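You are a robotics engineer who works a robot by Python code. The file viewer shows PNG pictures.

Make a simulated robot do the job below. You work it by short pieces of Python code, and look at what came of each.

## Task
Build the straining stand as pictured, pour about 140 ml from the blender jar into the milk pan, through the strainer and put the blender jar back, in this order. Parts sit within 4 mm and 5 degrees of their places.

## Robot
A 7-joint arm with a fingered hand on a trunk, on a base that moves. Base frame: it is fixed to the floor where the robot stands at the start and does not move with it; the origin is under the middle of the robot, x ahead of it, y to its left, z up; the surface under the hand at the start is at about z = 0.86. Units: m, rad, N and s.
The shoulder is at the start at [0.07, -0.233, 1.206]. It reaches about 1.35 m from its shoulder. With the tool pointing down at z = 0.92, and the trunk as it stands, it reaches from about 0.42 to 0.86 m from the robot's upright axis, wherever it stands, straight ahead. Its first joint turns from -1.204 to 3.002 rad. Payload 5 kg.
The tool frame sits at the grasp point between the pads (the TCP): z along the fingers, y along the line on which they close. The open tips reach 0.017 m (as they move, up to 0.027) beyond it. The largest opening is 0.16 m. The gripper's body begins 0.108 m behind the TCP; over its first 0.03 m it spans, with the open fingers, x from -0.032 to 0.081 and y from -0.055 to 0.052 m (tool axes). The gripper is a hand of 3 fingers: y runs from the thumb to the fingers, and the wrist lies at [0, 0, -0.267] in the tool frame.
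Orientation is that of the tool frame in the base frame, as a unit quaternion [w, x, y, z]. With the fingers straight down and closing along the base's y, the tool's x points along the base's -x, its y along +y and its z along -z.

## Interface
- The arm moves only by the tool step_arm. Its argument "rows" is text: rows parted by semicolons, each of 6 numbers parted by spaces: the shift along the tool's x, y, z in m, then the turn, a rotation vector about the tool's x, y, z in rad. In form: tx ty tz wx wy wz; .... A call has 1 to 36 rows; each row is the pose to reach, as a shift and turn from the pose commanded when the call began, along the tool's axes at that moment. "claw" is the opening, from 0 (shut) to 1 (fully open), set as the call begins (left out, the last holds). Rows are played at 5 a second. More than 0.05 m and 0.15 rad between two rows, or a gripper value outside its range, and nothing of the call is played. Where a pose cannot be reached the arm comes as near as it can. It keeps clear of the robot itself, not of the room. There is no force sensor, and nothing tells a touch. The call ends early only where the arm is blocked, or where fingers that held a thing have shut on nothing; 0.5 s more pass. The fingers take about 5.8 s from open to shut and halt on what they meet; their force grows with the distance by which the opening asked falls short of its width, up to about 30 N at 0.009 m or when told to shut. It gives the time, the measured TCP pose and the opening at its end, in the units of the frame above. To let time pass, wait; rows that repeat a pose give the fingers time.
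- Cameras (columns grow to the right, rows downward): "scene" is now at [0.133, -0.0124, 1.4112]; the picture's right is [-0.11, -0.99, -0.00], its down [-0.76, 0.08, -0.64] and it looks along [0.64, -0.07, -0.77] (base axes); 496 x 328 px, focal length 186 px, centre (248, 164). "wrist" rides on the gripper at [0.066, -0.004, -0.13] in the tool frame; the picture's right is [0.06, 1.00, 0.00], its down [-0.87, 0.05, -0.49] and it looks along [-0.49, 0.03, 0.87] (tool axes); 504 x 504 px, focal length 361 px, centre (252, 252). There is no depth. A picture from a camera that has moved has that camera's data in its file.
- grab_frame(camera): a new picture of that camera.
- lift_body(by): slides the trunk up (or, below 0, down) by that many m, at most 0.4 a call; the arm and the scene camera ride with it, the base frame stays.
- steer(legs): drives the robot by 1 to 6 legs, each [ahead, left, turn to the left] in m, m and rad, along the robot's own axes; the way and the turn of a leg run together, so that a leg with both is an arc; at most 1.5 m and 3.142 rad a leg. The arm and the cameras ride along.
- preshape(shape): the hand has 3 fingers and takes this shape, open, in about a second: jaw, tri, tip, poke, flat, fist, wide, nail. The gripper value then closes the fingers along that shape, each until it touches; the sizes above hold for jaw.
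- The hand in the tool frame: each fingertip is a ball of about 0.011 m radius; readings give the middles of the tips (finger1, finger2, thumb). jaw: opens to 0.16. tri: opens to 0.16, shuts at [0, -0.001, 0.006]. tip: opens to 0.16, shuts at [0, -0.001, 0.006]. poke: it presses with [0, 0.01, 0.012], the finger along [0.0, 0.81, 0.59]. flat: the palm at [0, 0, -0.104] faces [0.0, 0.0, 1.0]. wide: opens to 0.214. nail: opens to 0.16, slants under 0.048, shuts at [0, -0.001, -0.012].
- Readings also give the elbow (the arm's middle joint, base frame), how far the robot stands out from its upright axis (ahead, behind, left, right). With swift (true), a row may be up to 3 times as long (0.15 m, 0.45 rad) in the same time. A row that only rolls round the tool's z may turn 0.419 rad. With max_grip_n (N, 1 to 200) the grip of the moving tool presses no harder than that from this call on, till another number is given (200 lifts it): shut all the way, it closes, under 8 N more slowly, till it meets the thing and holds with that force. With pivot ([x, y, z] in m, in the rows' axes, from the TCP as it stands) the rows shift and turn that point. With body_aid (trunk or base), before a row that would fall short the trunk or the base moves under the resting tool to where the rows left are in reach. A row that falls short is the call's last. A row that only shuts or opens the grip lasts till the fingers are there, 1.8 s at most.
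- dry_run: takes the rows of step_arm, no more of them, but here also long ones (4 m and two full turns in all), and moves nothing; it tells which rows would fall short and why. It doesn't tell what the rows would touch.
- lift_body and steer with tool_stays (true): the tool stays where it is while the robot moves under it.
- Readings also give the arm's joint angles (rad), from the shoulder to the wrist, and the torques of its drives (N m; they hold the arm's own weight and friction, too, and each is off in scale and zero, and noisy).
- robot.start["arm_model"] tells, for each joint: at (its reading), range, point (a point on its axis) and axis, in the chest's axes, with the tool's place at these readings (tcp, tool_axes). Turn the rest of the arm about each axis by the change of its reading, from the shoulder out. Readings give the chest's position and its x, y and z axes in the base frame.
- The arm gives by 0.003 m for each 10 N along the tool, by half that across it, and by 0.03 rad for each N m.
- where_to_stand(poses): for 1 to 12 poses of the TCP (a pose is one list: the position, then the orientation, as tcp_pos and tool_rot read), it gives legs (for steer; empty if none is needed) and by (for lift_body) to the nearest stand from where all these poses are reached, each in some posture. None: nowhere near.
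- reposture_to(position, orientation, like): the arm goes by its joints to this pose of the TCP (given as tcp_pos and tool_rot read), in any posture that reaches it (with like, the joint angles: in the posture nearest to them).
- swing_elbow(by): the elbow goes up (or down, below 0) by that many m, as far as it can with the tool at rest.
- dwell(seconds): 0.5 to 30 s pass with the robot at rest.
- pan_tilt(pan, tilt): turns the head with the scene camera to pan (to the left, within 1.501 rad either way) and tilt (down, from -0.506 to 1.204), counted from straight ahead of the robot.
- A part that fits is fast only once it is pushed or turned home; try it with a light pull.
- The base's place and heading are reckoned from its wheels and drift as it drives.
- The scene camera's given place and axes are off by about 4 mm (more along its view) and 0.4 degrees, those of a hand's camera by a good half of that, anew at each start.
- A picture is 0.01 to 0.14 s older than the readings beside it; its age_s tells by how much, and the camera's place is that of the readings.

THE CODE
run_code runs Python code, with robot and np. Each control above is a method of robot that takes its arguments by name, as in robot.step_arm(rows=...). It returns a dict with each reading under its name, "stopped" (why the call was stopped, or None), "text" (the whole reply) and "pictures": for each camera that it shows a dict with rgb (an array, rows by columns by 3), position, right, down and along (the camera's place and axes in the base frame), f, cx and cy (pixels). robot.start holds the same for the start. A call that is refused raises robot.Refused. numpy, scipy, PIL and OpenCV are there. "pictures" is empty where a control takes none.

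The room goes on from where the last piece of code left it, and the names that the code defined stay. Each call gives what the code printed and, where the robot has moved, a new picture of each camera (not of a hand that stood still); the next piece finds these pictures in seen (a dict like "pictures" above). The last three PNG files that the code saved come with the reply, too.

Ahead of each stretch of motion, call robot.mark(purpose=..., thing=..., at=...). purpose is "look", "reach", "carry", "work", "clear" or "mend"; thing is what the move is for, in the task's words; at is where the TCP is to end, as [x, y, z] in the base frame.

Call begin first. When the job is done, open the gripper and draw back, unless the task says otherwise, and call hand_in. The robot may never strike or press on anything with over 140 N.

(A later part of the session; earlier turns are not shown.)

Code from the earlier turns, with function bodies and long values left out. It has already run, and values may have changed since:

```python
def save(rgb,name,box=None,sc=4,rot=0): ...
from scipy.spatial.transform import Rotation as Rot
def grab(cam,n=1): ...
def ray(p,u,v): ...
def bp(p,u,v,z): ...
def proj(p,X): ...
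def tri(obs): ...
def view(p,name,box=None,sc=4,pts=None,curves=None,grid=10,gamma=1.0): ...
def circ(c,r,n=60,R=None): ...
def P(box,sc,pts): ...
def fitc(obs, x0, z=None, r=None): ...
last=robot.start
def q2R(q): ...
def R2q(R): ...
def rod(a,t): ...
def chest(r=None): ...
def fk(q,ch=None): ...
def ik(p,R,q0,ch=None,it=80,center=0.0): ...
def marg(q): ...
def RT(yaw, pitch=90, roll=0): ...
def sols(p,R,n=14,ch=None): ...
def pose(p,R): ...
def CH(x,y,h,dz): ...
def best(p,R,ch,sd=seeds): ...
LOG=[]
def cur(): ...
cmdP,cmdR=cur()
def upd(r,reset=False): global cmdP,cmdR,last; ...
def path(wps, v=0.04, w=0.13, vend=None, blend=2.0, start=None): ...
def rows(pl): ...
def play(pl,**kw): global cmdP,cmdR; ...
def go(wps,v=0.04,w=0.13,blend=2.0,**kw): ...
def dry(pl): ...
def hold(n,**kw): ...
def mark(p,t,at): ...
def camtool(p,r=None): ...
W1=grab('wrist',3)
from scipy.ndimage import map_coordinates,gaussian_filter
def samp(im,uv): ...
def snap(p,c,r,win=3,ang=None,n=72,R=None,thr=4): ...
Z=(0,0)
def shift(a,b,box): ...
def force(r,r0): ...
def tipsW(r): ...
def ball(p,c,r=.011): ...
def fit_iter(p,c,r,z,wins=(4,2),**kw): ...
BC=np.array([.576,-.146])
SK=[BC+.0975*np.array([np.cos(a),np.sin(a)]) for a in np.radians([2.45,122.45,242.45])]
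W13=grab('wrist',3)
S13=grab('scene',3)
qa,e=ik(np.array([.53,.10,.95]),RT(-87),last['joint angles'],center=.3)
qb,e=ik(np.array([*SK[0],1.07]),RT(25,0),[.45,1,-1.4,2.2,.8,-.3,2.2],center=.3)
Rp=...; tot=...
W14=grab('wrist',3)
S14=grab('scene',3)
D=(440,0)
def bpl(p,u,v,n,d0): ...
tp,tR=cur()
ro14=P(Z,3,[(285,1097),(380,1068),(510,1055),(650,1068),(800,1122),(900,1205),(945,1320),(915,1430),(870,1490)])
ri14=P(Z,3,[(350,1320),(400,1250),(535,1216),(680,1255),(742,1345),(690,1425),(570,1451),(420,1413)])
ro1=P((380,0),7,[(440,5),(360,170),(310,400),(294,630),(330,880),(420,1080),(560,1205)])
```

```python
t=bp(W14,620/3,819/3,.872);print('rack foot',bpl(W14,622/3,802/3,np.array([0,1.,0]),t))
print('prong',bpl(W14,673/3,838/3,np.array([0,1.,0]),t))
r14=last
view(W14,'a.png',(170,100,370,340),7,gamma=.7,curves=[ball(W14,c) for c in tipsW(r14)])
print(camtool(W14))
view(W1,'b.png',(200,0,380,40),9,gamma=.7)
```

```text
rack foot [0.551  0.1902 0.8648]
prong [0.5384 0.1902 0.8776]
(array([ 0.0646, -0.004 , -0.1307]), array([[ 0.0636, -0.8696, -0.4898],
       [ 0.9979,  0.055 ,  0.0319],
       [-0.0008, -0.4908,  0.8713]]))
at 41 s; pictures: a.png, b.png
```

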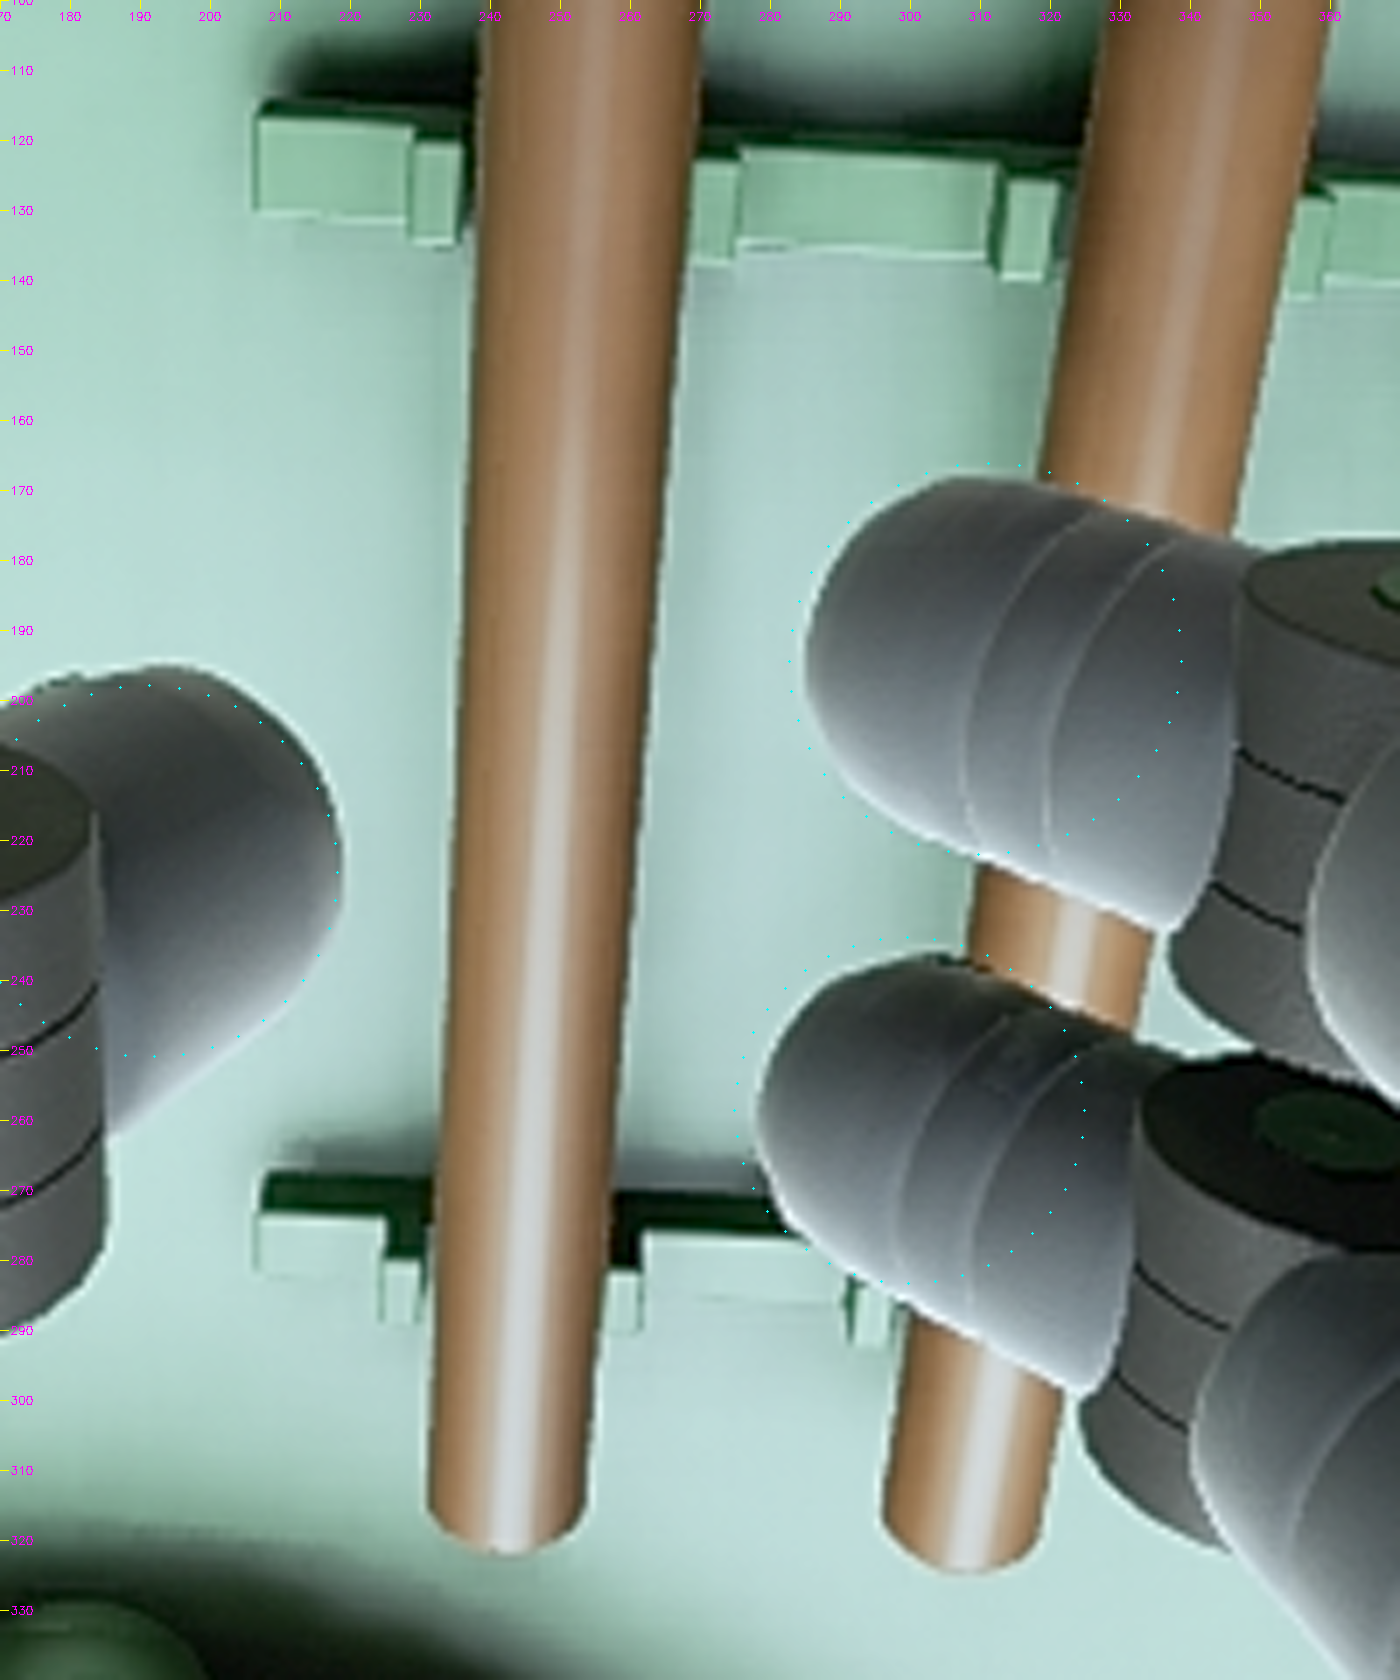

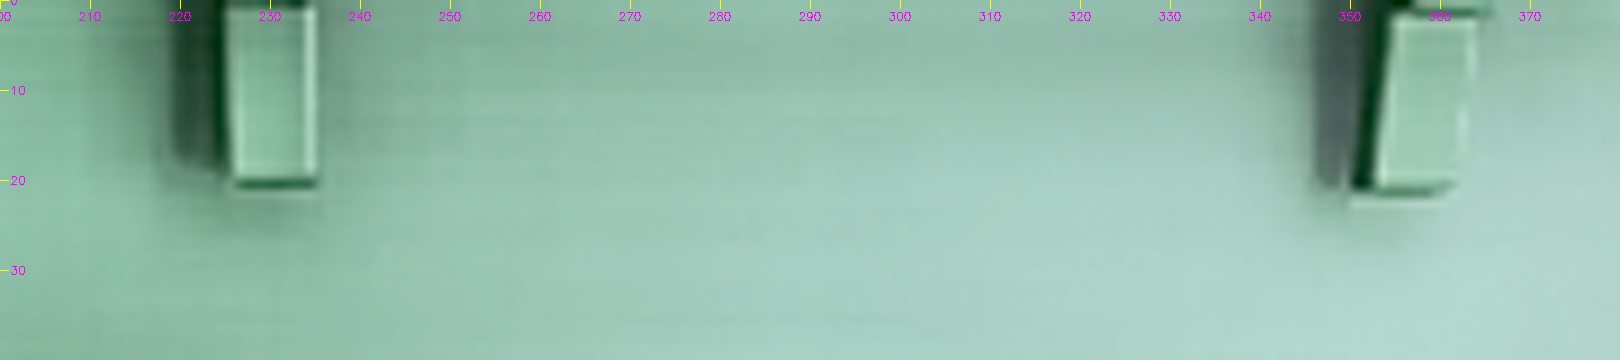

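```python
HE_t=np.array([.066,-.0043,-.1303])
def own(p):
    q=dict(p);q['position']=cmdP+cur()[1]@HE_t;return q
W14o=own(W14)
a=[bp(W14o,u/3,v/3,.882) for u,v in [(720,243),(816,248),(693,945),(761,948)]]
e0,e1=(a[0]+a[1])/2,(a[2]+a[3])/2;dr=(e1-e0)/np.linalg.norm(e1-e0)
rk=bp(W14o,276,135.5,.874);print(e0,e1,np.linalg.norm(e1-e0),(rk-e0)@dr,np.linalg.norm(a[0]-a[1]))
yawr=np.degrees(np.arctan2(-dr[1],-dr[0]));print(yawr)
ALPHA=8
Rg=rod(dr,np.radians(6))@RT(yawr,90+ALPHA);print(Rg)
sg=(rk-e0)@dr+.0285
G1=e0+dr*sg-Rg@[0,0,.006]+[.0005,0,0];print(G1,sg)
r0=last
go([(G1+[0,0,.025],Rg,.015),(G1,None,.01)],w=.06,blend=1.5)
print(last['fingertips'],force(last,r0))
W15=grab('wrist',3)
view(W15,'a.png',None,3,grid=20,gamma=.7,curves=[np.linspace(e0,e1,30)])
```

```text
[0.5309 0.068  0.882 ] [0.5228 0.2129 0.882 ] 0.14508093608426215 0.02627203716107633 0.015568994390591742
-86.8167513481401
[[ 0.0405 -0.993  -0.1111]
 [-0.9895 -0.0552  0.1332]
 [-0.1384  0.1045 -0.9848]]
[0.529  0.1219 0.8879] 0.05477203716107633
t 42.4 stop None tcp [0.5317 0.122  0.8894] err mm [2.7 0.1 1.5] rot [-0.27  0.03  0.02] w 0.025 q [ 1.77  0.11 -2.18  2.01 -0.8   0.02  0.2 ] chest [0.0058, -0.0019, 1.4046]
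[[0.0157, 0.0225, 0.0057], [-0.0151, 0.0224, 0.0076], [-0.0005, -0.0249, 0.0056]] [ 1.   0.  -5.8]
at 42 s; pictures: scene, wrist, a.png
```

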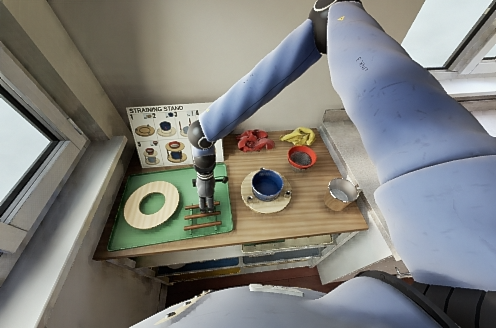

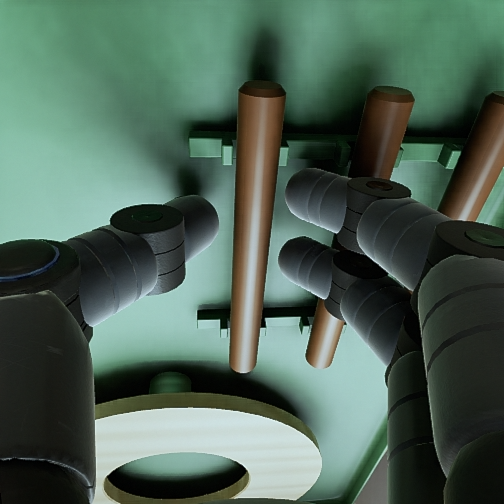

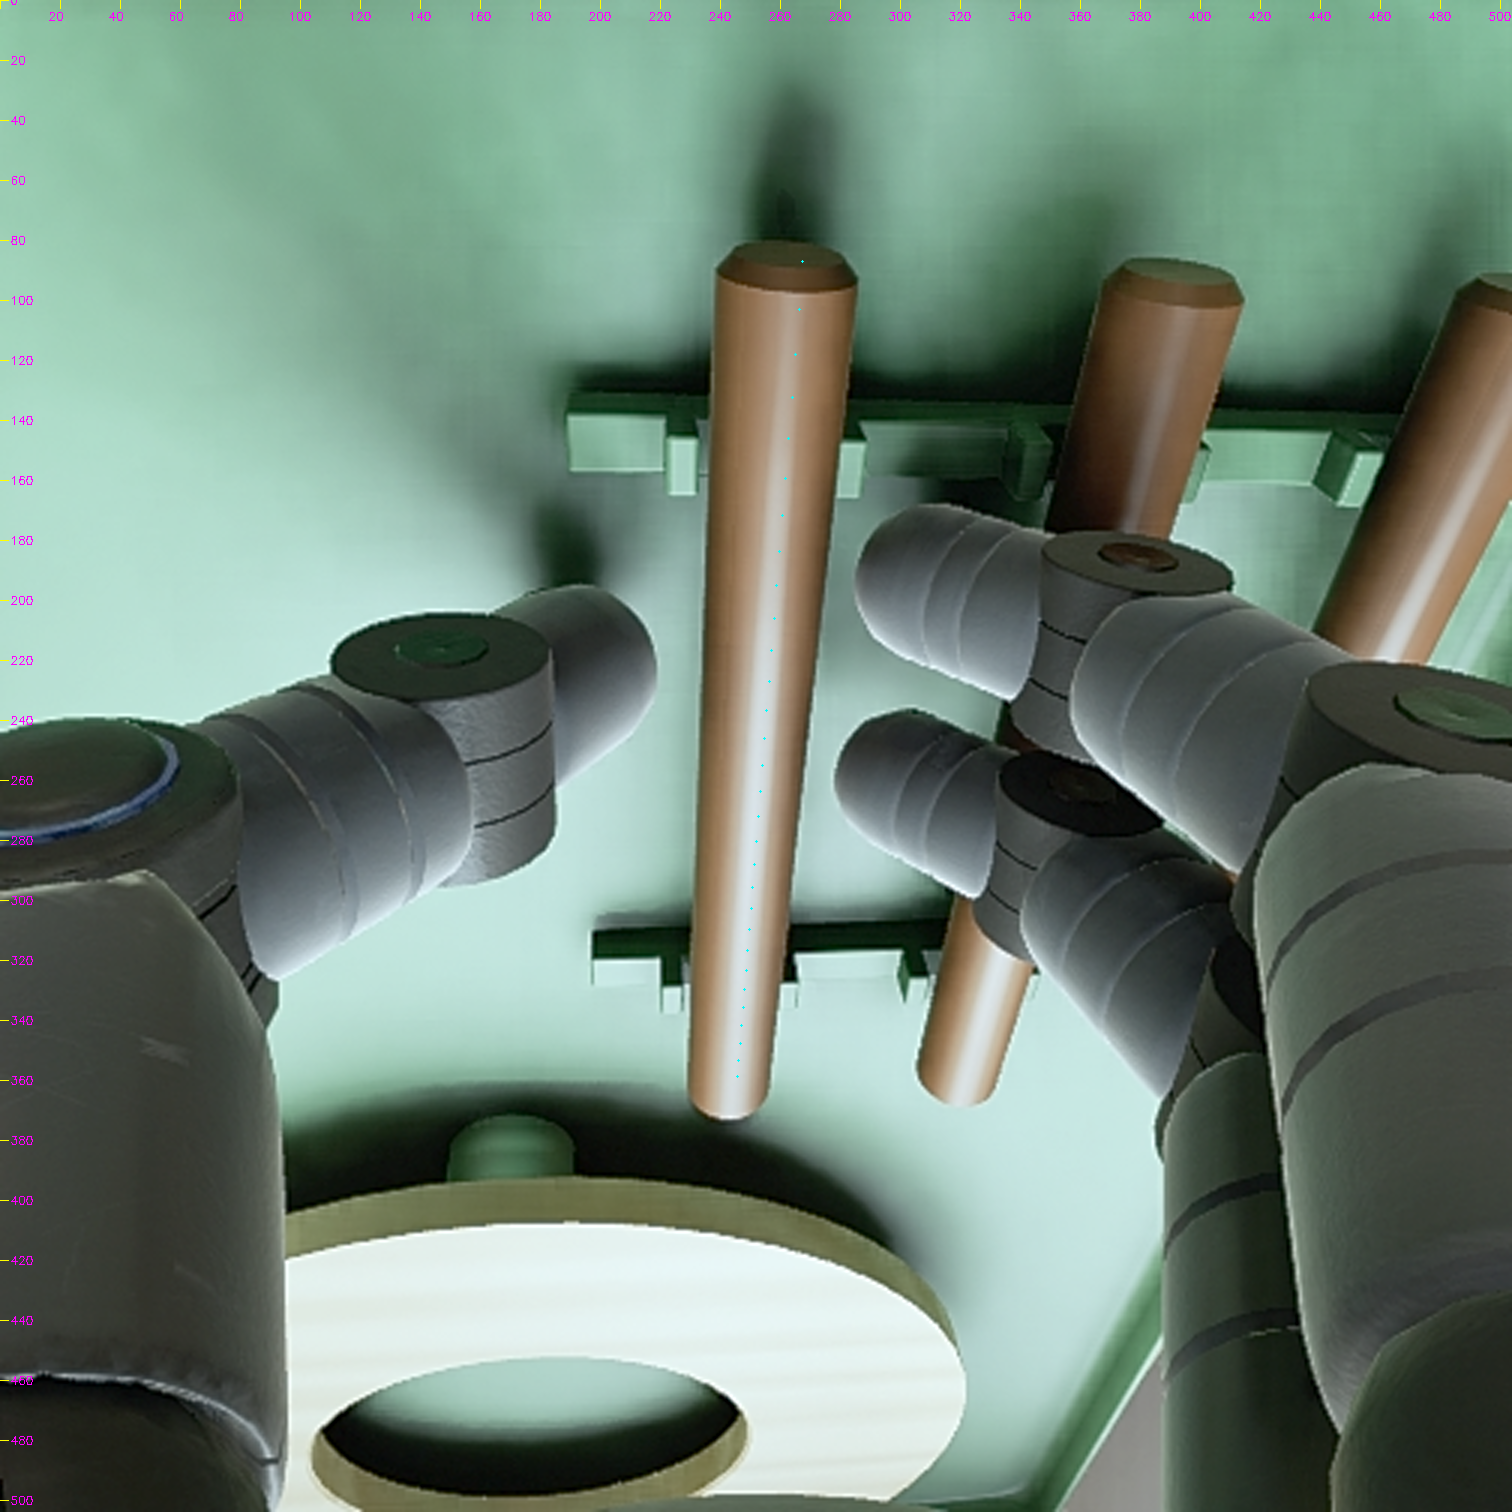

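```python
W15o=own(W15)
for z in (.878,.88,.882,.884):
  for W,pp in ((W14o,[(720,243),(816,248),(693,945),(761,948)]),(W15o,[(716,270),(858,277),(688,1095),(769,1098)]),(W14,[(720,243),(816,248),(693,945),(761,948)]),(W15,[(716,270),(858,277),(688,1095),(769,1098)])):
    a=[bp(W,u/3,v/3,z) for u,v in pp]
    print(z,(a[0]+a[1])/2,(a[2]+a[3])/2,np.linalg.norm(a[0]-a[1]).round(4),np.linalg.norm(a[2]-a[3]).round(4),np.linalg.norm(a[0]+a[1]-a[2]-a[3]).round(4)/2)
for n,(A_,B_) in enumerate([(W14o,W15o),(W14,W15)]):
  print(tri([(A_,207.2,273.4),(B_,592/3,958/3)])[0],tri([(A_,206.5,130),(B_,570/3,470/3)])[0],tri([(A_,207.5,267.5),(B_,592/3,929/3)])[0],B_['position'])
print(cmdP+cmdR@[0,0,.006],tipsW(last))
```

```text
0.878 [0.5308 0.0683 0.878 ] [0.5226 0.2162 0.878 ] 0.0159 0.0158 0.1481
0.878 [0.5308 0.069  0.878 ] [0.522  0.2219 0.878 ] 0.0162 0.0164 0.15315
0.878 [0.5317 0.0698 0.878 ] [0.5234 0.219  0.878 ] 0.016 0.016 0.14945
0.878 [0.5317 0.0703 0.878 ] [0.5229 0.2248 0.878 ] 0.0164 0.0165 0.15475
0.88 [0.5308 0.0682 0.88  ] [0.5227 0.2145 0.88  ] 0.0157 0.0157 0.1466
0.88 [0.5311 0.0685 0.88  ] [0.5225 0.219  0.88  ] 0.0159 0.0161 0.15075
0.88 [0.5318 0.0697 0.88  ] [0.5235 0.2174 0.88  ] 0.0159 0.0158 0.14795
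0.88 [0.532  0.0699 0.88  ] [0.5234 0.222  0.88  ] 0.0161 0.0163 0.1524
0.882 [0.5309 0.068  0.882 ] [0.5228 0.2129 0.882 ] 0.0156 0.0155 0.1451
0.882 [0.5314 0.0681 0.882 ] [0.5229 0.2162 0.882 ] 0.0157 0.0159 0.1484
0.882 [0.5318 0.0695 0.882 ] [0.5237 0.2157 0.882 ] 0.0157 0.0156 0.14645
0.882 [0.5324 0.0694 0.882 ] [0.5238 0.2192 0.882 ] 0.0159 0.016 0.15
0.884 [0.5309 0.0679 0.884 ] [0.523  0.2112 0.884 ] 0.0154 0.0153 0.1436
0.884 [0.5317 0.0676 0.884 ] [0.5234 0.2134 0.884 ] 0.0154 0.0156 0.146
0.884 [0.5318 0.0694 0.884 ] [0.5238 0.2141 0.884 ] 0.0156 0.0155 0.14495
0.884 [0.5327 0.069  0.884 ] [0.5242 0.2164 0.884 ] 0.0156 0.0158 0.14765
[0.5495 0.1874 0.8729] [0.5544 0.0945 0.8765] [0.5498 0.1868 0.8665] [0.5505 0.04   1.007 ]
[0.5506 0.19   0.8729] [0.5556 0.0964 0.8759] [0.5509 0.1895 0.8663] [0.5517 0.0411 1.0084]
[0.5283 0.1227 0.882 ] [[0.5094 0.1059 0.8841]
 [0.508  0.1367 0.8863]
 [0.5558 0.1246 0.8813]]
at 42 s; pictures: none, as the robot has not moved
```

```python
r0=last
hold(1,claw=0,max_grip_n=30)
print(last['fingertips'],force(last,r0))
W16=grab('wrist',3)
mark('carry','first rod',[*SK[0],.98])
if .009<last['gripper_width']<.018:
    go([(G1+[0,0,.02],None,.012),(G1+[0,0,.15],None)],blend=1.5)
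    print(last['fingertips'])
    W17=grab('wrist',3)
    view(W17,'a.png',None,3,grid=20,gamma=.7)
```

```text
t 43.7 stop None tcp [0.5318 0.1221 0.8895] err mm [2.8 0.2 1.6] rot [-0.27  0.03  0.02] w 0.0104 q [ 1.77  0.11 -2.18  2.01 -0.8   0.02  0.2 ] chest [0.0058, -0.0018, 1.4046]
[[0.0155, 0.0155, 0.0058], [-0.015, 0.0132, 0.0057], [0.0005, -0.0169, 0.0045]] [ 0.5 -0.1  0.7]
t 45.6 stop None tcp [0.5287 0.1226 1.0399] err mm [-0.3  0.7  2. ] rot [-0.19 -0.05  0.01] w 0.0104 q [ 1.98  0.17 -2.05  2.11 -0.86  0.2   0.3 ] chest [0.0055, -0.002, 1.4047]
[[0.0155, 0.0155, 0.0058], [-0.015, 0.0132, 0.0057], [0.0005, -0.0169, 0.0045]]
at 46 s; pictures: scene, wrist, a.png
```

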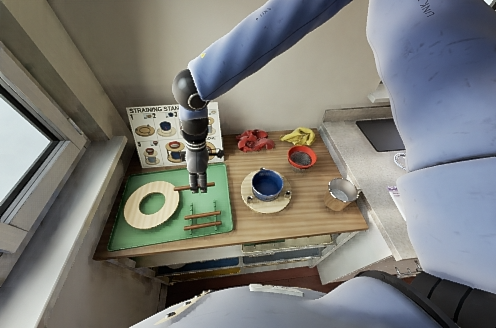

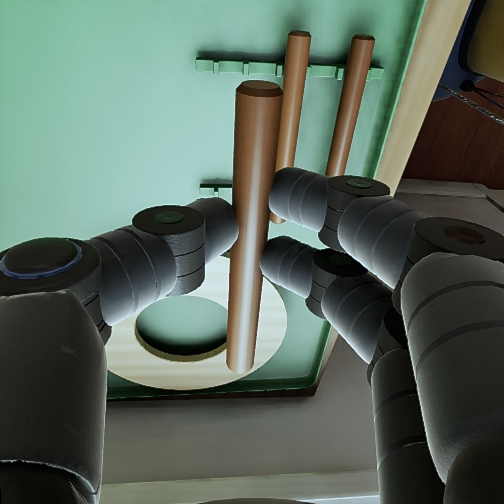

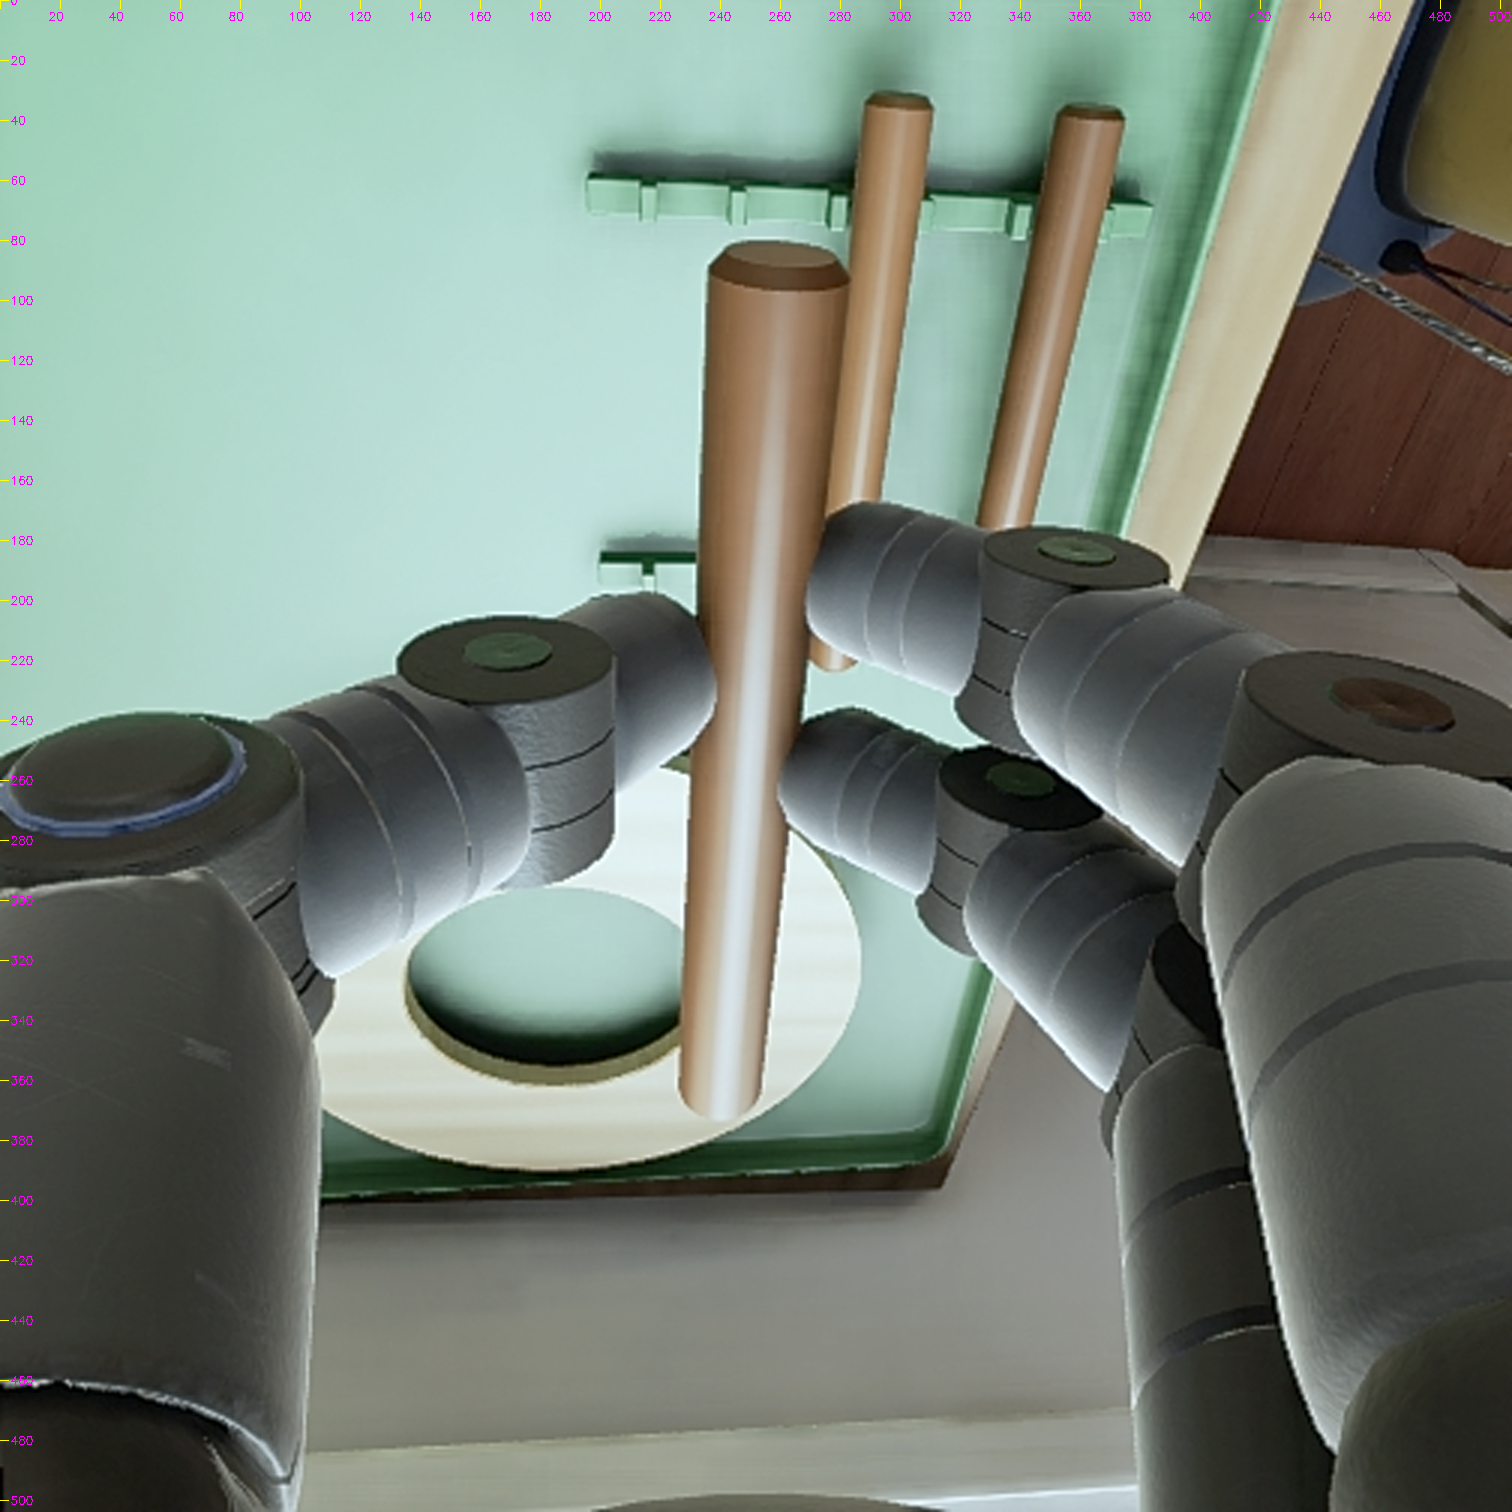

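```python
def simq(pl,q0=None,ch=None):
    q=np.array(last['joint angles'] if q0 is None else q0);o=[]
    for p,R in pl:
        q,e=ik(p,R,q,ch);o.append((q.copy(),e))
    return o
# validate on earlier moves
for i in (0,3,7,14,18):
    a=robot.start if i==0 else LOG[i-1];b=LOG[i]
    pl=path([(b['tcp_pos'],q2R(b['tool_rot']))],start=(np.array(a['tcp_pos']),q2R(a['tool_rot'])))
    print(np.round(a['joint angles'],2),simq(pl,a['joint angles'],chest(a))[-1][0].round(2),np.round(b['joint angles'],2))
def jpath(qa,qb,pa,pb,Ra,Rb,bulge=.5,lift=0,n=10):
    # orientation as in a joint-space move, position between that and the straight line
    fa,fb=fk(qa),fk(qb);w=[]
    for t in np.linspace(0,1,n+1)[1:]:
        p,R,_,_=fk(qa+(qb-qa)*t)
        lin=fa[0]*(1-t)+fb[0]*t
        E=Rot.from_rotvec((1-t)*Rot.from_matrix(Ra@fa[1].T).as_rotvec()+t*Rot.from_matrix(Rb@fb[1].T).as_rotvec()).as_matrix()
        w.append((pa*(1-t)+pb*t+bulge*(p-lin)+[0,0,lift*np.sin(np.pi*t)],E@R))
    return w
Ri=RT(25,ALPHA);pb=np.array([*SK[0],1.10])-Ri@[0,0,.006]
qa=np.array(last['joint angles'])
for seed in ([.45,1,-1.4,2.2,.8,-.3,2.2],[.8,1.2,-1.7,2.2,.9,-.3,2.3]):
    qb,e=ik(pb,Ri,seed);print('qb',qb,e,fk(qb)[2][3])
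wp=jpath(qa,qb,cmdP,pb,cmdR,Ri,.4,.05)
pl=path(wp,w=.145)
for (q,e),(p,R) in list(zip(simq(pl),pl))[::3]:
    f=fk(q);print(p.round(2),q.round(2),round(e,4),f[2][3].round(2),f[2][4].round(2))
dry(pl)
```

```text
[ 2.51  0.41 -2.01  1.72 -1.46  0.83  1.16] [ 2.21  0.18 -1.87  1.85 -1.21  0.56  1.68] [ 2.29  0.15 -1.96  1.87 -1.09  0.6   1.73]
[ 2.15  0.12 -2.03  1.92 -1.03  0.42  1.78] [ 2.34  0.76 -2.43  1.98 -1.12  0.38  1.07] [ 2.28  0.8  -2.31  1.99 -1.22  0.35  1.07]
[ 2.26  0.81 -2.31  1.99 -1.2   0.32  1.07] [ 2.12  0.14 -1.95  1.89 -1.13  0.43  1.73] [ 2.14  0.15 -1.95  1.9  -1.12  0.43  1.75]
[ 2.04  0.06 -2.02  1.75 -1.08  0.38  1.68] [ 2.21  0.61 -2.13  2.28 -1.12  0.29  1.58] [ 2.21  0.61 -2.11  2.28 -1.13  0.29  1.6 ]
[ 2.18  0.6  -2.12  2.29 -1.12  0.25  1.61] [ 1.89  0.02 -2.15  2.06 -0.92  0.03  0.34] [ 1.89  0.01 -2.14  2.07 -0.93  0.03  0.35]
qb [ 0.5978  1.1163 -1.336   2.4306  0.6302 -0.6368  2.2837] 6.419939836801203e-06 [ 0.2352 -0.7205  1.1798]
qb [ 0.8703  1.1251 -1.6721  2.4297  0.773  -0.6413  2.2938] 2.4363293148705755e-06 [ 0.2792 -0.7225  1.2251]
[0.53 0.12 1.04] [ 1.96  0.2  -2.06  2.11 -0.84  0.2   0.29] 0.0 [ 0.59 -0.31  1.6 ] [0.55 0.06 1.39]
[0.53 0.12 1.06] [ 1.87  0.4  -2.    2.15 -0.71  0.19  0.45] 0.0 [ 0.58 -0.42  1.55] [ 0.58 -0.03  1.38]
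[0.53 0.12 1.08] [ 1.76  0.59 -1.95  2.19 -0.55  0.18  0.65] 0.0 [ 0.55 -0.52  1.48] [ 0.59 -0.11  1.35]
[0.55 0.11 1.11] [ 1.64  0.75 -1.89  2.23 -0.39  0.15  0.88] 0.0 [ 0.51 -0.59  1.43] [ 0.58 -0.18  1.32]
[0.56 0.09 1.13] [ 1.52  0.88 -1.85  2.26 -0.22  0.1   1.13] 0.0 [ 0.46 -0.64  1.38] [ 0.56 -0.24  1.27]
[0.59 0.06 1.14] [ 1.4   0.97 -1.82  2.3  -0.04  0.01  1.38] 0.0 [ 0.41 -0.68  1.34] [ 0.52 -0.28  1.23]
[0.61 0.03 1.15] [ 1.28  1.05 -1.8   2.33  0.14 -0.1   1.62] 0.0 [ 0.37 -0.7   1.31] [ 0.49 -0.31  1.19]
[ 0.63 -0.02  1.14] [ 1.17  1.1  -1.78  2.37  0.33 -0.24  1.85] 0.0 [ 0.33 -0.71  1.29] [ 0.45 -0.32  1.16]
[ 0.65 -0.07  1.13] [ 1.06  1.12 -1.77  2.4   0.53 -0.4   2.06] 0.0 [ 0.31 -0.72  1.26] [ 0.41 -0.33  1.13]
[ 0.66 -0.12  1.11] [ 0.96  1.12 -1.76  2.42  0.74 -0.58  2.24] 0.0 [ 0.29 -0.72  1.24] [ 0.38 -0.33  1.11]
30 would fall short: row 24, 25, 26, 27, 28, 29, 30 (row 24: joint 3, 4 at its end (1 is at the shoulder); short by 0.005 m and 1.309 rad; another posture of the arm reaches the last pose; with body_aid the robot looks for a place from which the rows are in reach)
fingertips at the last pose, as now bent (base frame): [[0.681, -0.154, 1.117], [0.677, -0.155, 1.087], [0.664, -0.127, 1.102]]
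at 46 s; pictures: scene, wrist
```

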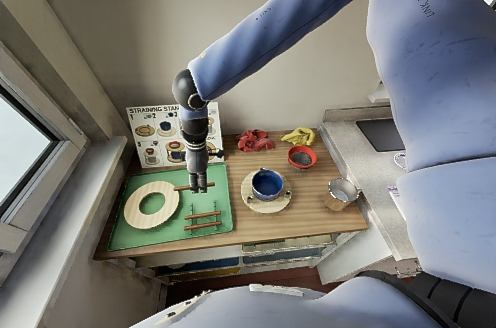

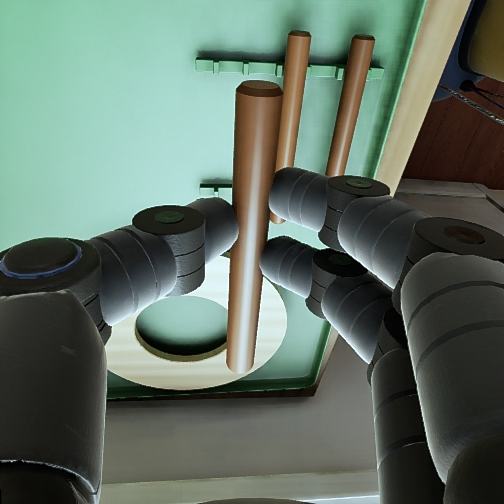

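```python
def rows(pl):
    o=[];pv=np.zeros(3)
    for p,R in pl:
        v=Rot.from_matrix(cmdR.T@R).as_rotvec();n=np.linalg.norm(v)
        if n>1e-6:
            v2=v*(1-2*np.pi/n)
            if np.linalg.norm(v2-pv)<np.linalg.norm(v-pv): v=v2
        pv=v;o.append(' '.join('%.5f'%a for a in np.r_[cmdR.T@(p-cmdP),v]))
    return '; '.join(o)
pb=np.array([*SK[0],1.055])-Ri@[0,0,.006]
qb,e=ik(pb,Ri,[.8,1.2,-1.7,2.2,.9,-.3,2.3])
wp=jpath(qa,qb,cmdP,pb,cmdR,Ri,.5,.03)+[(pb-[0,0,.035],Ri,.015)]
pl=path(wp,w=.145)
for (q,e),(p,R) in list(zip(simq(pl),pl))[1::3]:
    f=fk(q);print(p.round(2),(p+R@[-.097,0,.02]).round(3),q.round(2),round(e,4),f[2][3].round(2),f[2][4].round(2))
dry(pl)
for dzz in (.2,.25,.3):
  for s in SK[1:]:
    for yaw in (25,35):
      print(dzz,yaw,[ik(np.array([*s,z]),RT(yaw,al),qb,CH(0.006,0,0,dzz))[0].round(2) for z,al in ((1.04,8),(1.04,0))])
```

```text
[0.53 0.13 1.04] [0.53  0.225 1.042] [ 1.93  0.25 -2.04  2.12 -0.81  0.2   0.33] 0.0 [ 0.59 -0.34  1.59] [0.56 0.04 1.39]
[0.52 0.14 1.05] [0.558 0.226 1.072] [ 1.81  0.45 -1.99  2.15 -0.64  0.17  0.51] 0.0 [ 0.58 -0.44  1.51] [ 0.58 -0.05  1.36]
[0.53 0.14 1.07] [0.593 0.207 1.095] [ 1.67  0.61 -1.93  2.18 -0.48  0.15  0.72] 0.0 [ 0.55 -0.53  1.44] [ 0.59 -0.12  1.31]
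[0.54 0.13 1.09] [0.63  0.172 1.103] [ 1.54  0.75 -1.88  2.21 -0.3   0.11  0.94] 0.0 [ 0.51 -0.59  1.38] [ 0.57 -0.18  1.27]
[0.56 0.11 1.1 ] [0.663 0.125 1.097] [ 1.4   0.86 -1.84  2.24 -0.12  0.06  1.18] 0.0 [ 0.46 -0.63  1.33] [ 0.55 -0.23  1.22]
[0.59 0.08 1.11] [0.685 0.07  1.076] [ 1.27  0.95 -1.8   2.27  0.06 -0.03  1.42] 0.0 [ 0.41 -0.67  1.29] [ 0.51 -0.27  1.18]
[0.62 0.03 1.11] [0.695 0.013 1.047] [ 1.14  1.01 -1.77  2.3   0.25 -0.14  1.66] 0.0 [ 0.37 -0.69  1.26] [ 0.48 -0.3   1.14]
[ 0.64 -0.02  1.09] [ 0.694 -0.043  1.014] [ 1.02  1.06 -1.75  2.32  0.45 -0.27  1.89] 0.0 [ 0.33 -0.7   1.24] [ 0.43 -0.31  1.11]
[ 0.66 -0.08  1.08] [ 0.685 -0.097  0.981] [ 0.91  1.08 -1.73  2.35  0.65 -0.42  2.1 ] 0.0 [ 0.3  -0.71  1.22] [ 0.4  -0.32  1.08]
[ 0.67 -0.14  1.05] [ 0.674 -0.14   0.951] [ 0.82  1.09 -1.71  2.36  0.83 -0.55  2.25] 0.0 [ 0.28 -0.71  1.2 ] [ 0.37 -0.32  1.06]
[ 0.67 -0.14  1.02] [ 0.674 -0.142  0.922] [ 0.78  1.07 -1.72  2.32  0.86 -0.52  2.25] 0.0 [ 0.28 -0.71  1.19] [ 0.36 -0.32  1.03]
32 every row is in reach
fingertips at the last pose, as now bent (base frame): [[0.681, -0.155, 1.037], [0.677, -0.155, 1.007], [0.664, -0.127, 1.022]]
0.2 25 [array([-0.5 ,  0.36, -0.34,  2.51,  0.02, -0.48,  1.71]), array([ 0.48,  0.88, -1.78,  2.47,  1.25, -0.3 ,  1.7 ])]
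0.2 35 [array([ 0.23,  1.03, -1.31,  2.51,  0.69, -0.43,  1.95]), array([ 0.59,  1.01, -1.82,  2.46,  1.02, -0.24,  1.93])]
0.2 25 [array([ 0.61,  1.34, -1.82,  2.5 ,  1.  , -0.27,  2.13]), array([ 0.55,  1.29, -1.82,  2.44,  1.11, -0.11,  2.11])]
0.2 35 [array([ 0.72,  1.44, -1.83,  2.45,  0.76, -0.12,  2.3 ]), array([ 0.65,  1.38, -1.83,  2.39,  0.9 ,  0.02,  2.27])]
0.25 25 [array([ 0.49,  0.88, -1.79,  2.45,  1.22, -0.42,  1.73]), array([ 0.47,  0.86, -1.8 ,  2.37,  1.25, -0.24,  1.77])]
0.25 35 [array([ 0.6 ,  1.01, -1.83,  2.43,  0.97, -0.36,  1.97]), array([ 0.56,  0.98, -1.84,  2.36,  1.04, -0.17,  1.96])]
0.25 25 [array([ 0.57,  1.28, -1.83,  2.41,  1.03, -0.22,  2.14]), array([ 0.52,  1.23, -1.83,  2.34,  1.14, -0.06,  2.13])]
0.25 35 [array([ 0.67,  1.37, -1.85,  2.37,  0.81, -0.08,  2.29]), array([ 0.61,  1.32, -1.85,  2.3 ,  0.95,  0.07,  2.27])]
0.3 25 [array([ 0.47,  0.86, -1.81,  2.35,  1.21, -0.37,  1.81]), array([ 0.45,  0.85, -1.82,  2.27,  1.25, -0.19,  1.85])]
0.3 35 [array([ 0.57,  0.98, -1.85,  2.33,  0.98, -0.29,  2.  ]), array([ 0.53,  0.95, -1.85,  2.26,  1.05, -0.12,  2.  ])]
0.3 25 [array([ 0.53,  1.23, -1.85,  2.32,  1.06, -0.18,  2.16]), array([ 0.49,  1.17, -1.84,  2.24,  1.17, -0.03,  2.16])]
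0.3 35 [array([ 0.63,  1.31, -1.86,  2.28,  0.86, -0.04,  2.28]), array([ 0.57,  1.25, -1.86,  2.2 ,  0.99,  0.1 ,  2.28])]
at 46 s; pictures: scene, wrist
```

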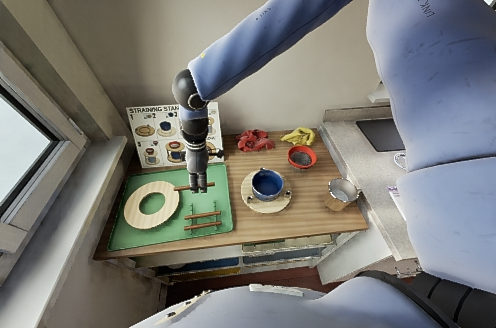

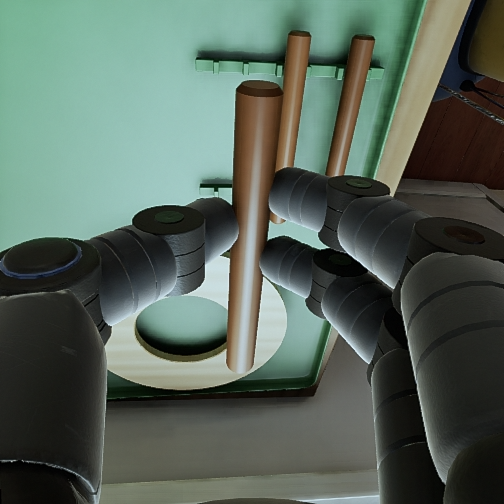

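```python
play(pl)
print(last['fingertips'],last['elbow'])
W18=grab('wrist',3);S18=grab('scene',3)
view(W18,'a.png',(150,320,330,470),8,gamma=.7,curves=[circ([*SK[0],.908],.013,30)])
view(S18,'b.png',(220,120,400,260),7,gamma=.8)
```

```text
t 52.4 stop None tcp [ 0.6659 -0.1443  1.0198] err mm [-2.1  0.  -1. ] rot [-0.01  0.13 -0.2 ] w 0.0104 q [ 0.77  1.06 -1.71  2.33  0.87 -0.54  2.22] chest [0.0046, -0.0069, 1.4053]
[[0.0155, 0.0155, 0.0058], [-0.015, 0.0132, 0.0057], [0.0005, -0.0169, 0.0045]] [0.2798, -0.7028, 1.1807]
at 52 s; pictures: scene, wrist, a.png, b.png
```

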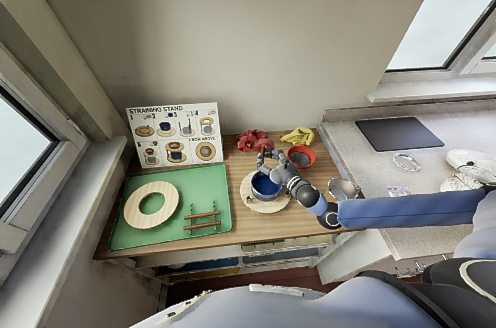

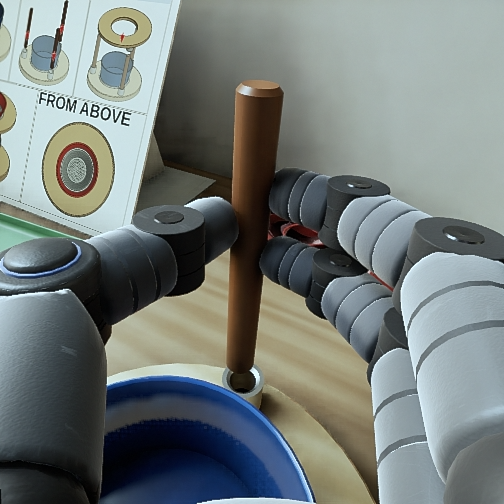

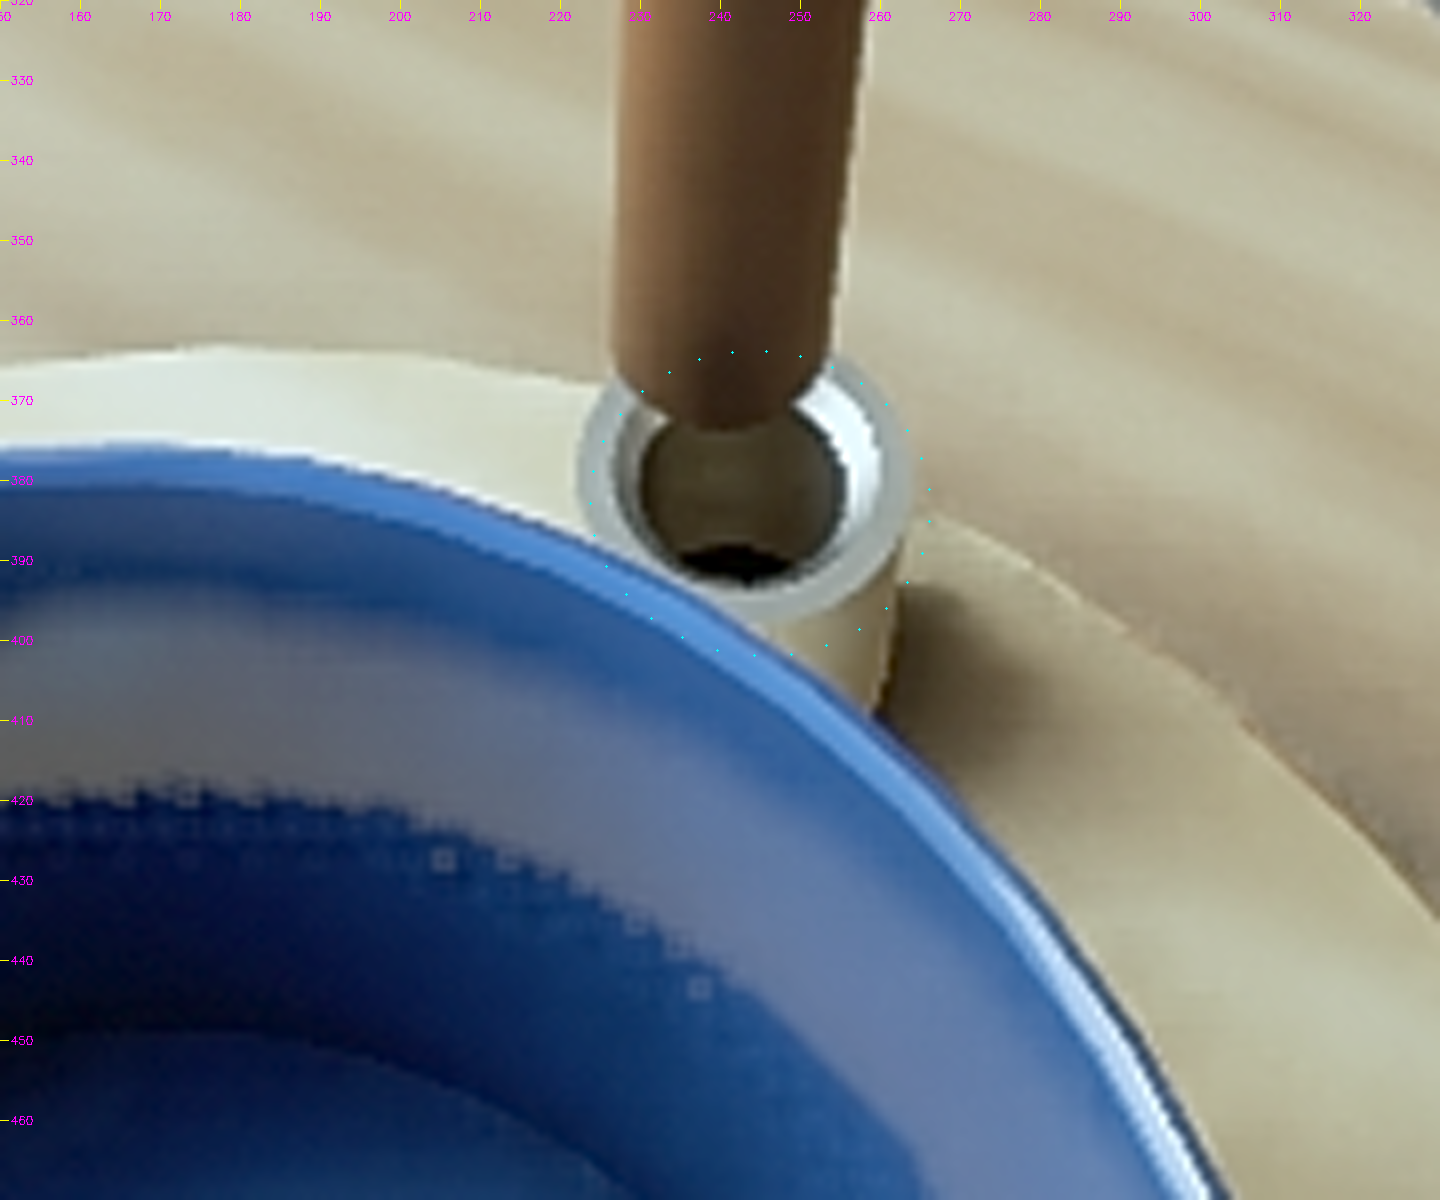

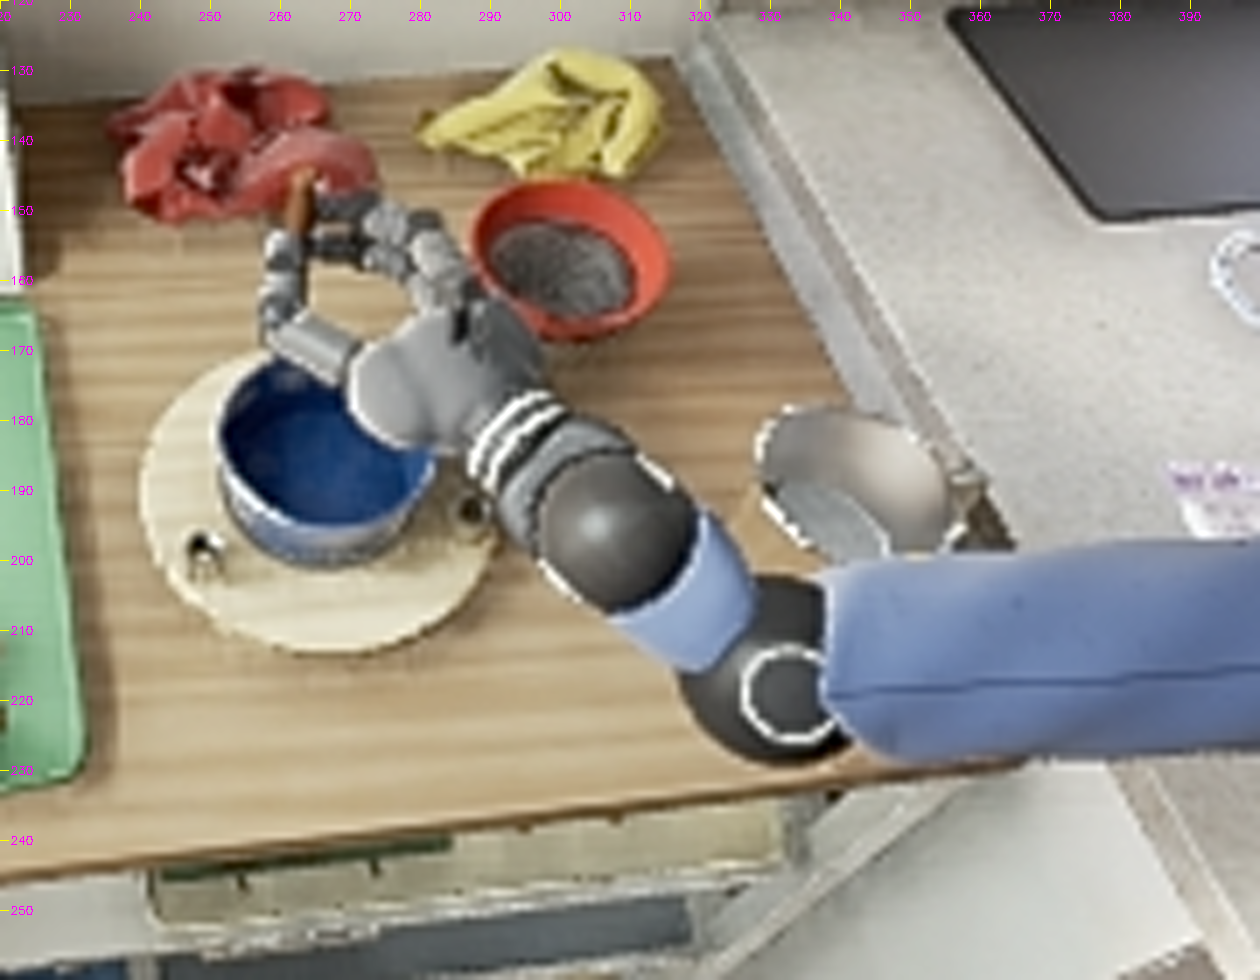

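```python
def CR(p): return np.stack([p['right'],p['down'],p['along']],1)
def xfer(X,pa,pb): return pb['position']+CR(pb)@np.linalg.solve(CR(pa),X-pa['position'])
def rodedges(p,a,b,r,ts,win=4):
    im=gaussian_filter(np.sqrt(p['rgb'].astype(float))*16,(.6,.6,0));s=np.arange(-win,win+.01,.05);out=[[],[]]
    d=(b-a)/np.linalg.norm(b-a);n=np.cross(d,a-p['position']);n/=np.linalg.norm(n)
    for k,sg_ in enumerate((-1,1)):
        for t in ts:
            X=a+(b-a)*t+sg_*r*n;q=proj(p,X)[0];tg=proj(p,X+d*.001)[0]-q;nr=np.array([tg[1],-tg[0]])/np.linalg.norm(tg)
            uv=q+s[:,None]*nr;g=np.linalg.norm(samp(im,uv+.6*nr)-samp(im,uv-.6*nr),axis=-1);j=g.argmax()
            if 0<j<len(s)-1 and g[j]>6:
                w=np.clip(g-.6*g[j],0,None)*(np.abs(s-s[j])<1.5);out[k].append(q+nr*(w@s/w.sum()))
    return out
def rodfit(p,a,b,r,ts,win=4):
    E=rodedges(p,a,b,r,ts,win);N=[];es=[]
    for k in range(2):
        Rr=np.array([ray(p,*q) for q in E[k]])
        for _ in range(3):
            n=np.linalg.svd(Rr)[2][-1];e=Rr@n;Rr=Rr[np.abs(e)<2*e.std()+1e-5]
        if n@((a+b)/2-p['position'])<0:n=-n
        N.append(n);es.append(round(e.std()*p['f'],2))
    d=np.cross(*N);d/=np.linalg.norm(d)
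    if d@(b-a)<0:d=-d
    X=p['position']+np.linalg.solve(np.array([N[0],N[1],d]),[r,r,0])
    return X,d,es
def online(p,u,v,X,d):
    rr=ray(p,u,v);t=np.linalg.lstsq(np.stack([d,-rr],1),p['position']-X,rcond=None)[0];return X+d*t[0]
RR=.0078
a15=bp(W15,787/3,273.5/3,.883);b15=bp(W15,728.5/3,1096/3,.883)
X,d,es=rodfit(W15,a15,b15,RR,np.linspace(.02,.95,120));print('on rack',online(W15,787/3,273.5/3,X,d),online(W15,728.5/3,1090/3,X,d),d,es)
X,d,es=rodfit(W14,a15,b15,RR,np.linspace(.02,.95,120));print('on rack',online(W14,768/3,245/3,X,d),online(W14,727/3,940/3,X,d),d,es)
ts=np.r_[np.linspace(.02,.2,50),np.linspace(.62,.95,70)]
a,b=xfer(a15,W15,W18),xfer(b15,W15,W18);print('xfer',a,b)
X,d,es=rodfit(W18,a,b,RR,ts,5);print('now',online(W18,779/3,273.5/3,X,d),online(W18,240.3,362,X,d),d,es)
a,b=xfer(a15,W15,W17),xfer(b15,W15,W17)
X,d,es=rodfit(W17,a,b,RR,ts,5);print('W17',xfer(online(W17,779/3,273.5/3,X,d),W17,W18),xfer(online(W17,240.3,362,X,d),W17,W18),es)
E8=(150,320)
so=P(E8,8,[(577,470),(590,410),(612,378),(842,357),(890,402),(914,480),(890,558),(830,607),(760,622)])
for z in (.905,.908,.911): print(fitc([(W18,so)],[*SK[0],z,.013],z=z))
pr=snap(W18,[.576,-.146,.941],.0679,8,ang=[(-50,50)])
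for z in (.938,.941,.944): print(fitc([(W18,pr)],[*BC,z,.068],z=z))
```

```text
on rack [0.5327 0.0689 0.8844] [0.5245 0.2154 0.8832] [-0.0563  0.9984 -0.0081] [np.float64(0.17), np.float64(0.13)]
on rack [0.5318 0.0693 0.8845] [0.524  0.2124 0.8838] [-0.0547  0.9985 -0.0047] [np.float64(0.21), np.float64(0.16)]
xfer [ 0.6721 -0.1396  1.0754] [ 0.6713 -0.1404  0.9267]
now [ 0.6696 -0.1397  1.0758] [ 0.672  -0.1382  0.9276] [ 0.0161  0.0095 -0.9998] [np.float64(0.12), np.float64(0.08)]
W17 [ 0.6703 -0.1396  1.0757] [ 0.6698 -0.1391  0.931 ] [np.float64(0.13), np.float64(0.11)]
(array([ 0.6768, -0.139 ,  0.905 ,  0.0132]), np.float64(0.20312821389522676))
(array([ 0.675 , -0.1397,  0.908 ,  0.013 ]), np.float64(0.2031282138952146))
(array([ 0.6732, -0.1405,  0.911 ,  0.0128]), np.float64(0.20312821389523686))
(array([ 0.5806, -0.1421,  0.938 ,  0.0671]), np.float64(1.1498469384754846))
(array([ 0.5801, -0.1429,  0.941 ,  0.0659]), np.float64(1.1498469384754728))
(array([ 0.5797, -0.1438,  0.944 ,  0.0647]), np.float64(1.1498469384754681))
at 52 s; pictures: none, as the robot has not moved
```

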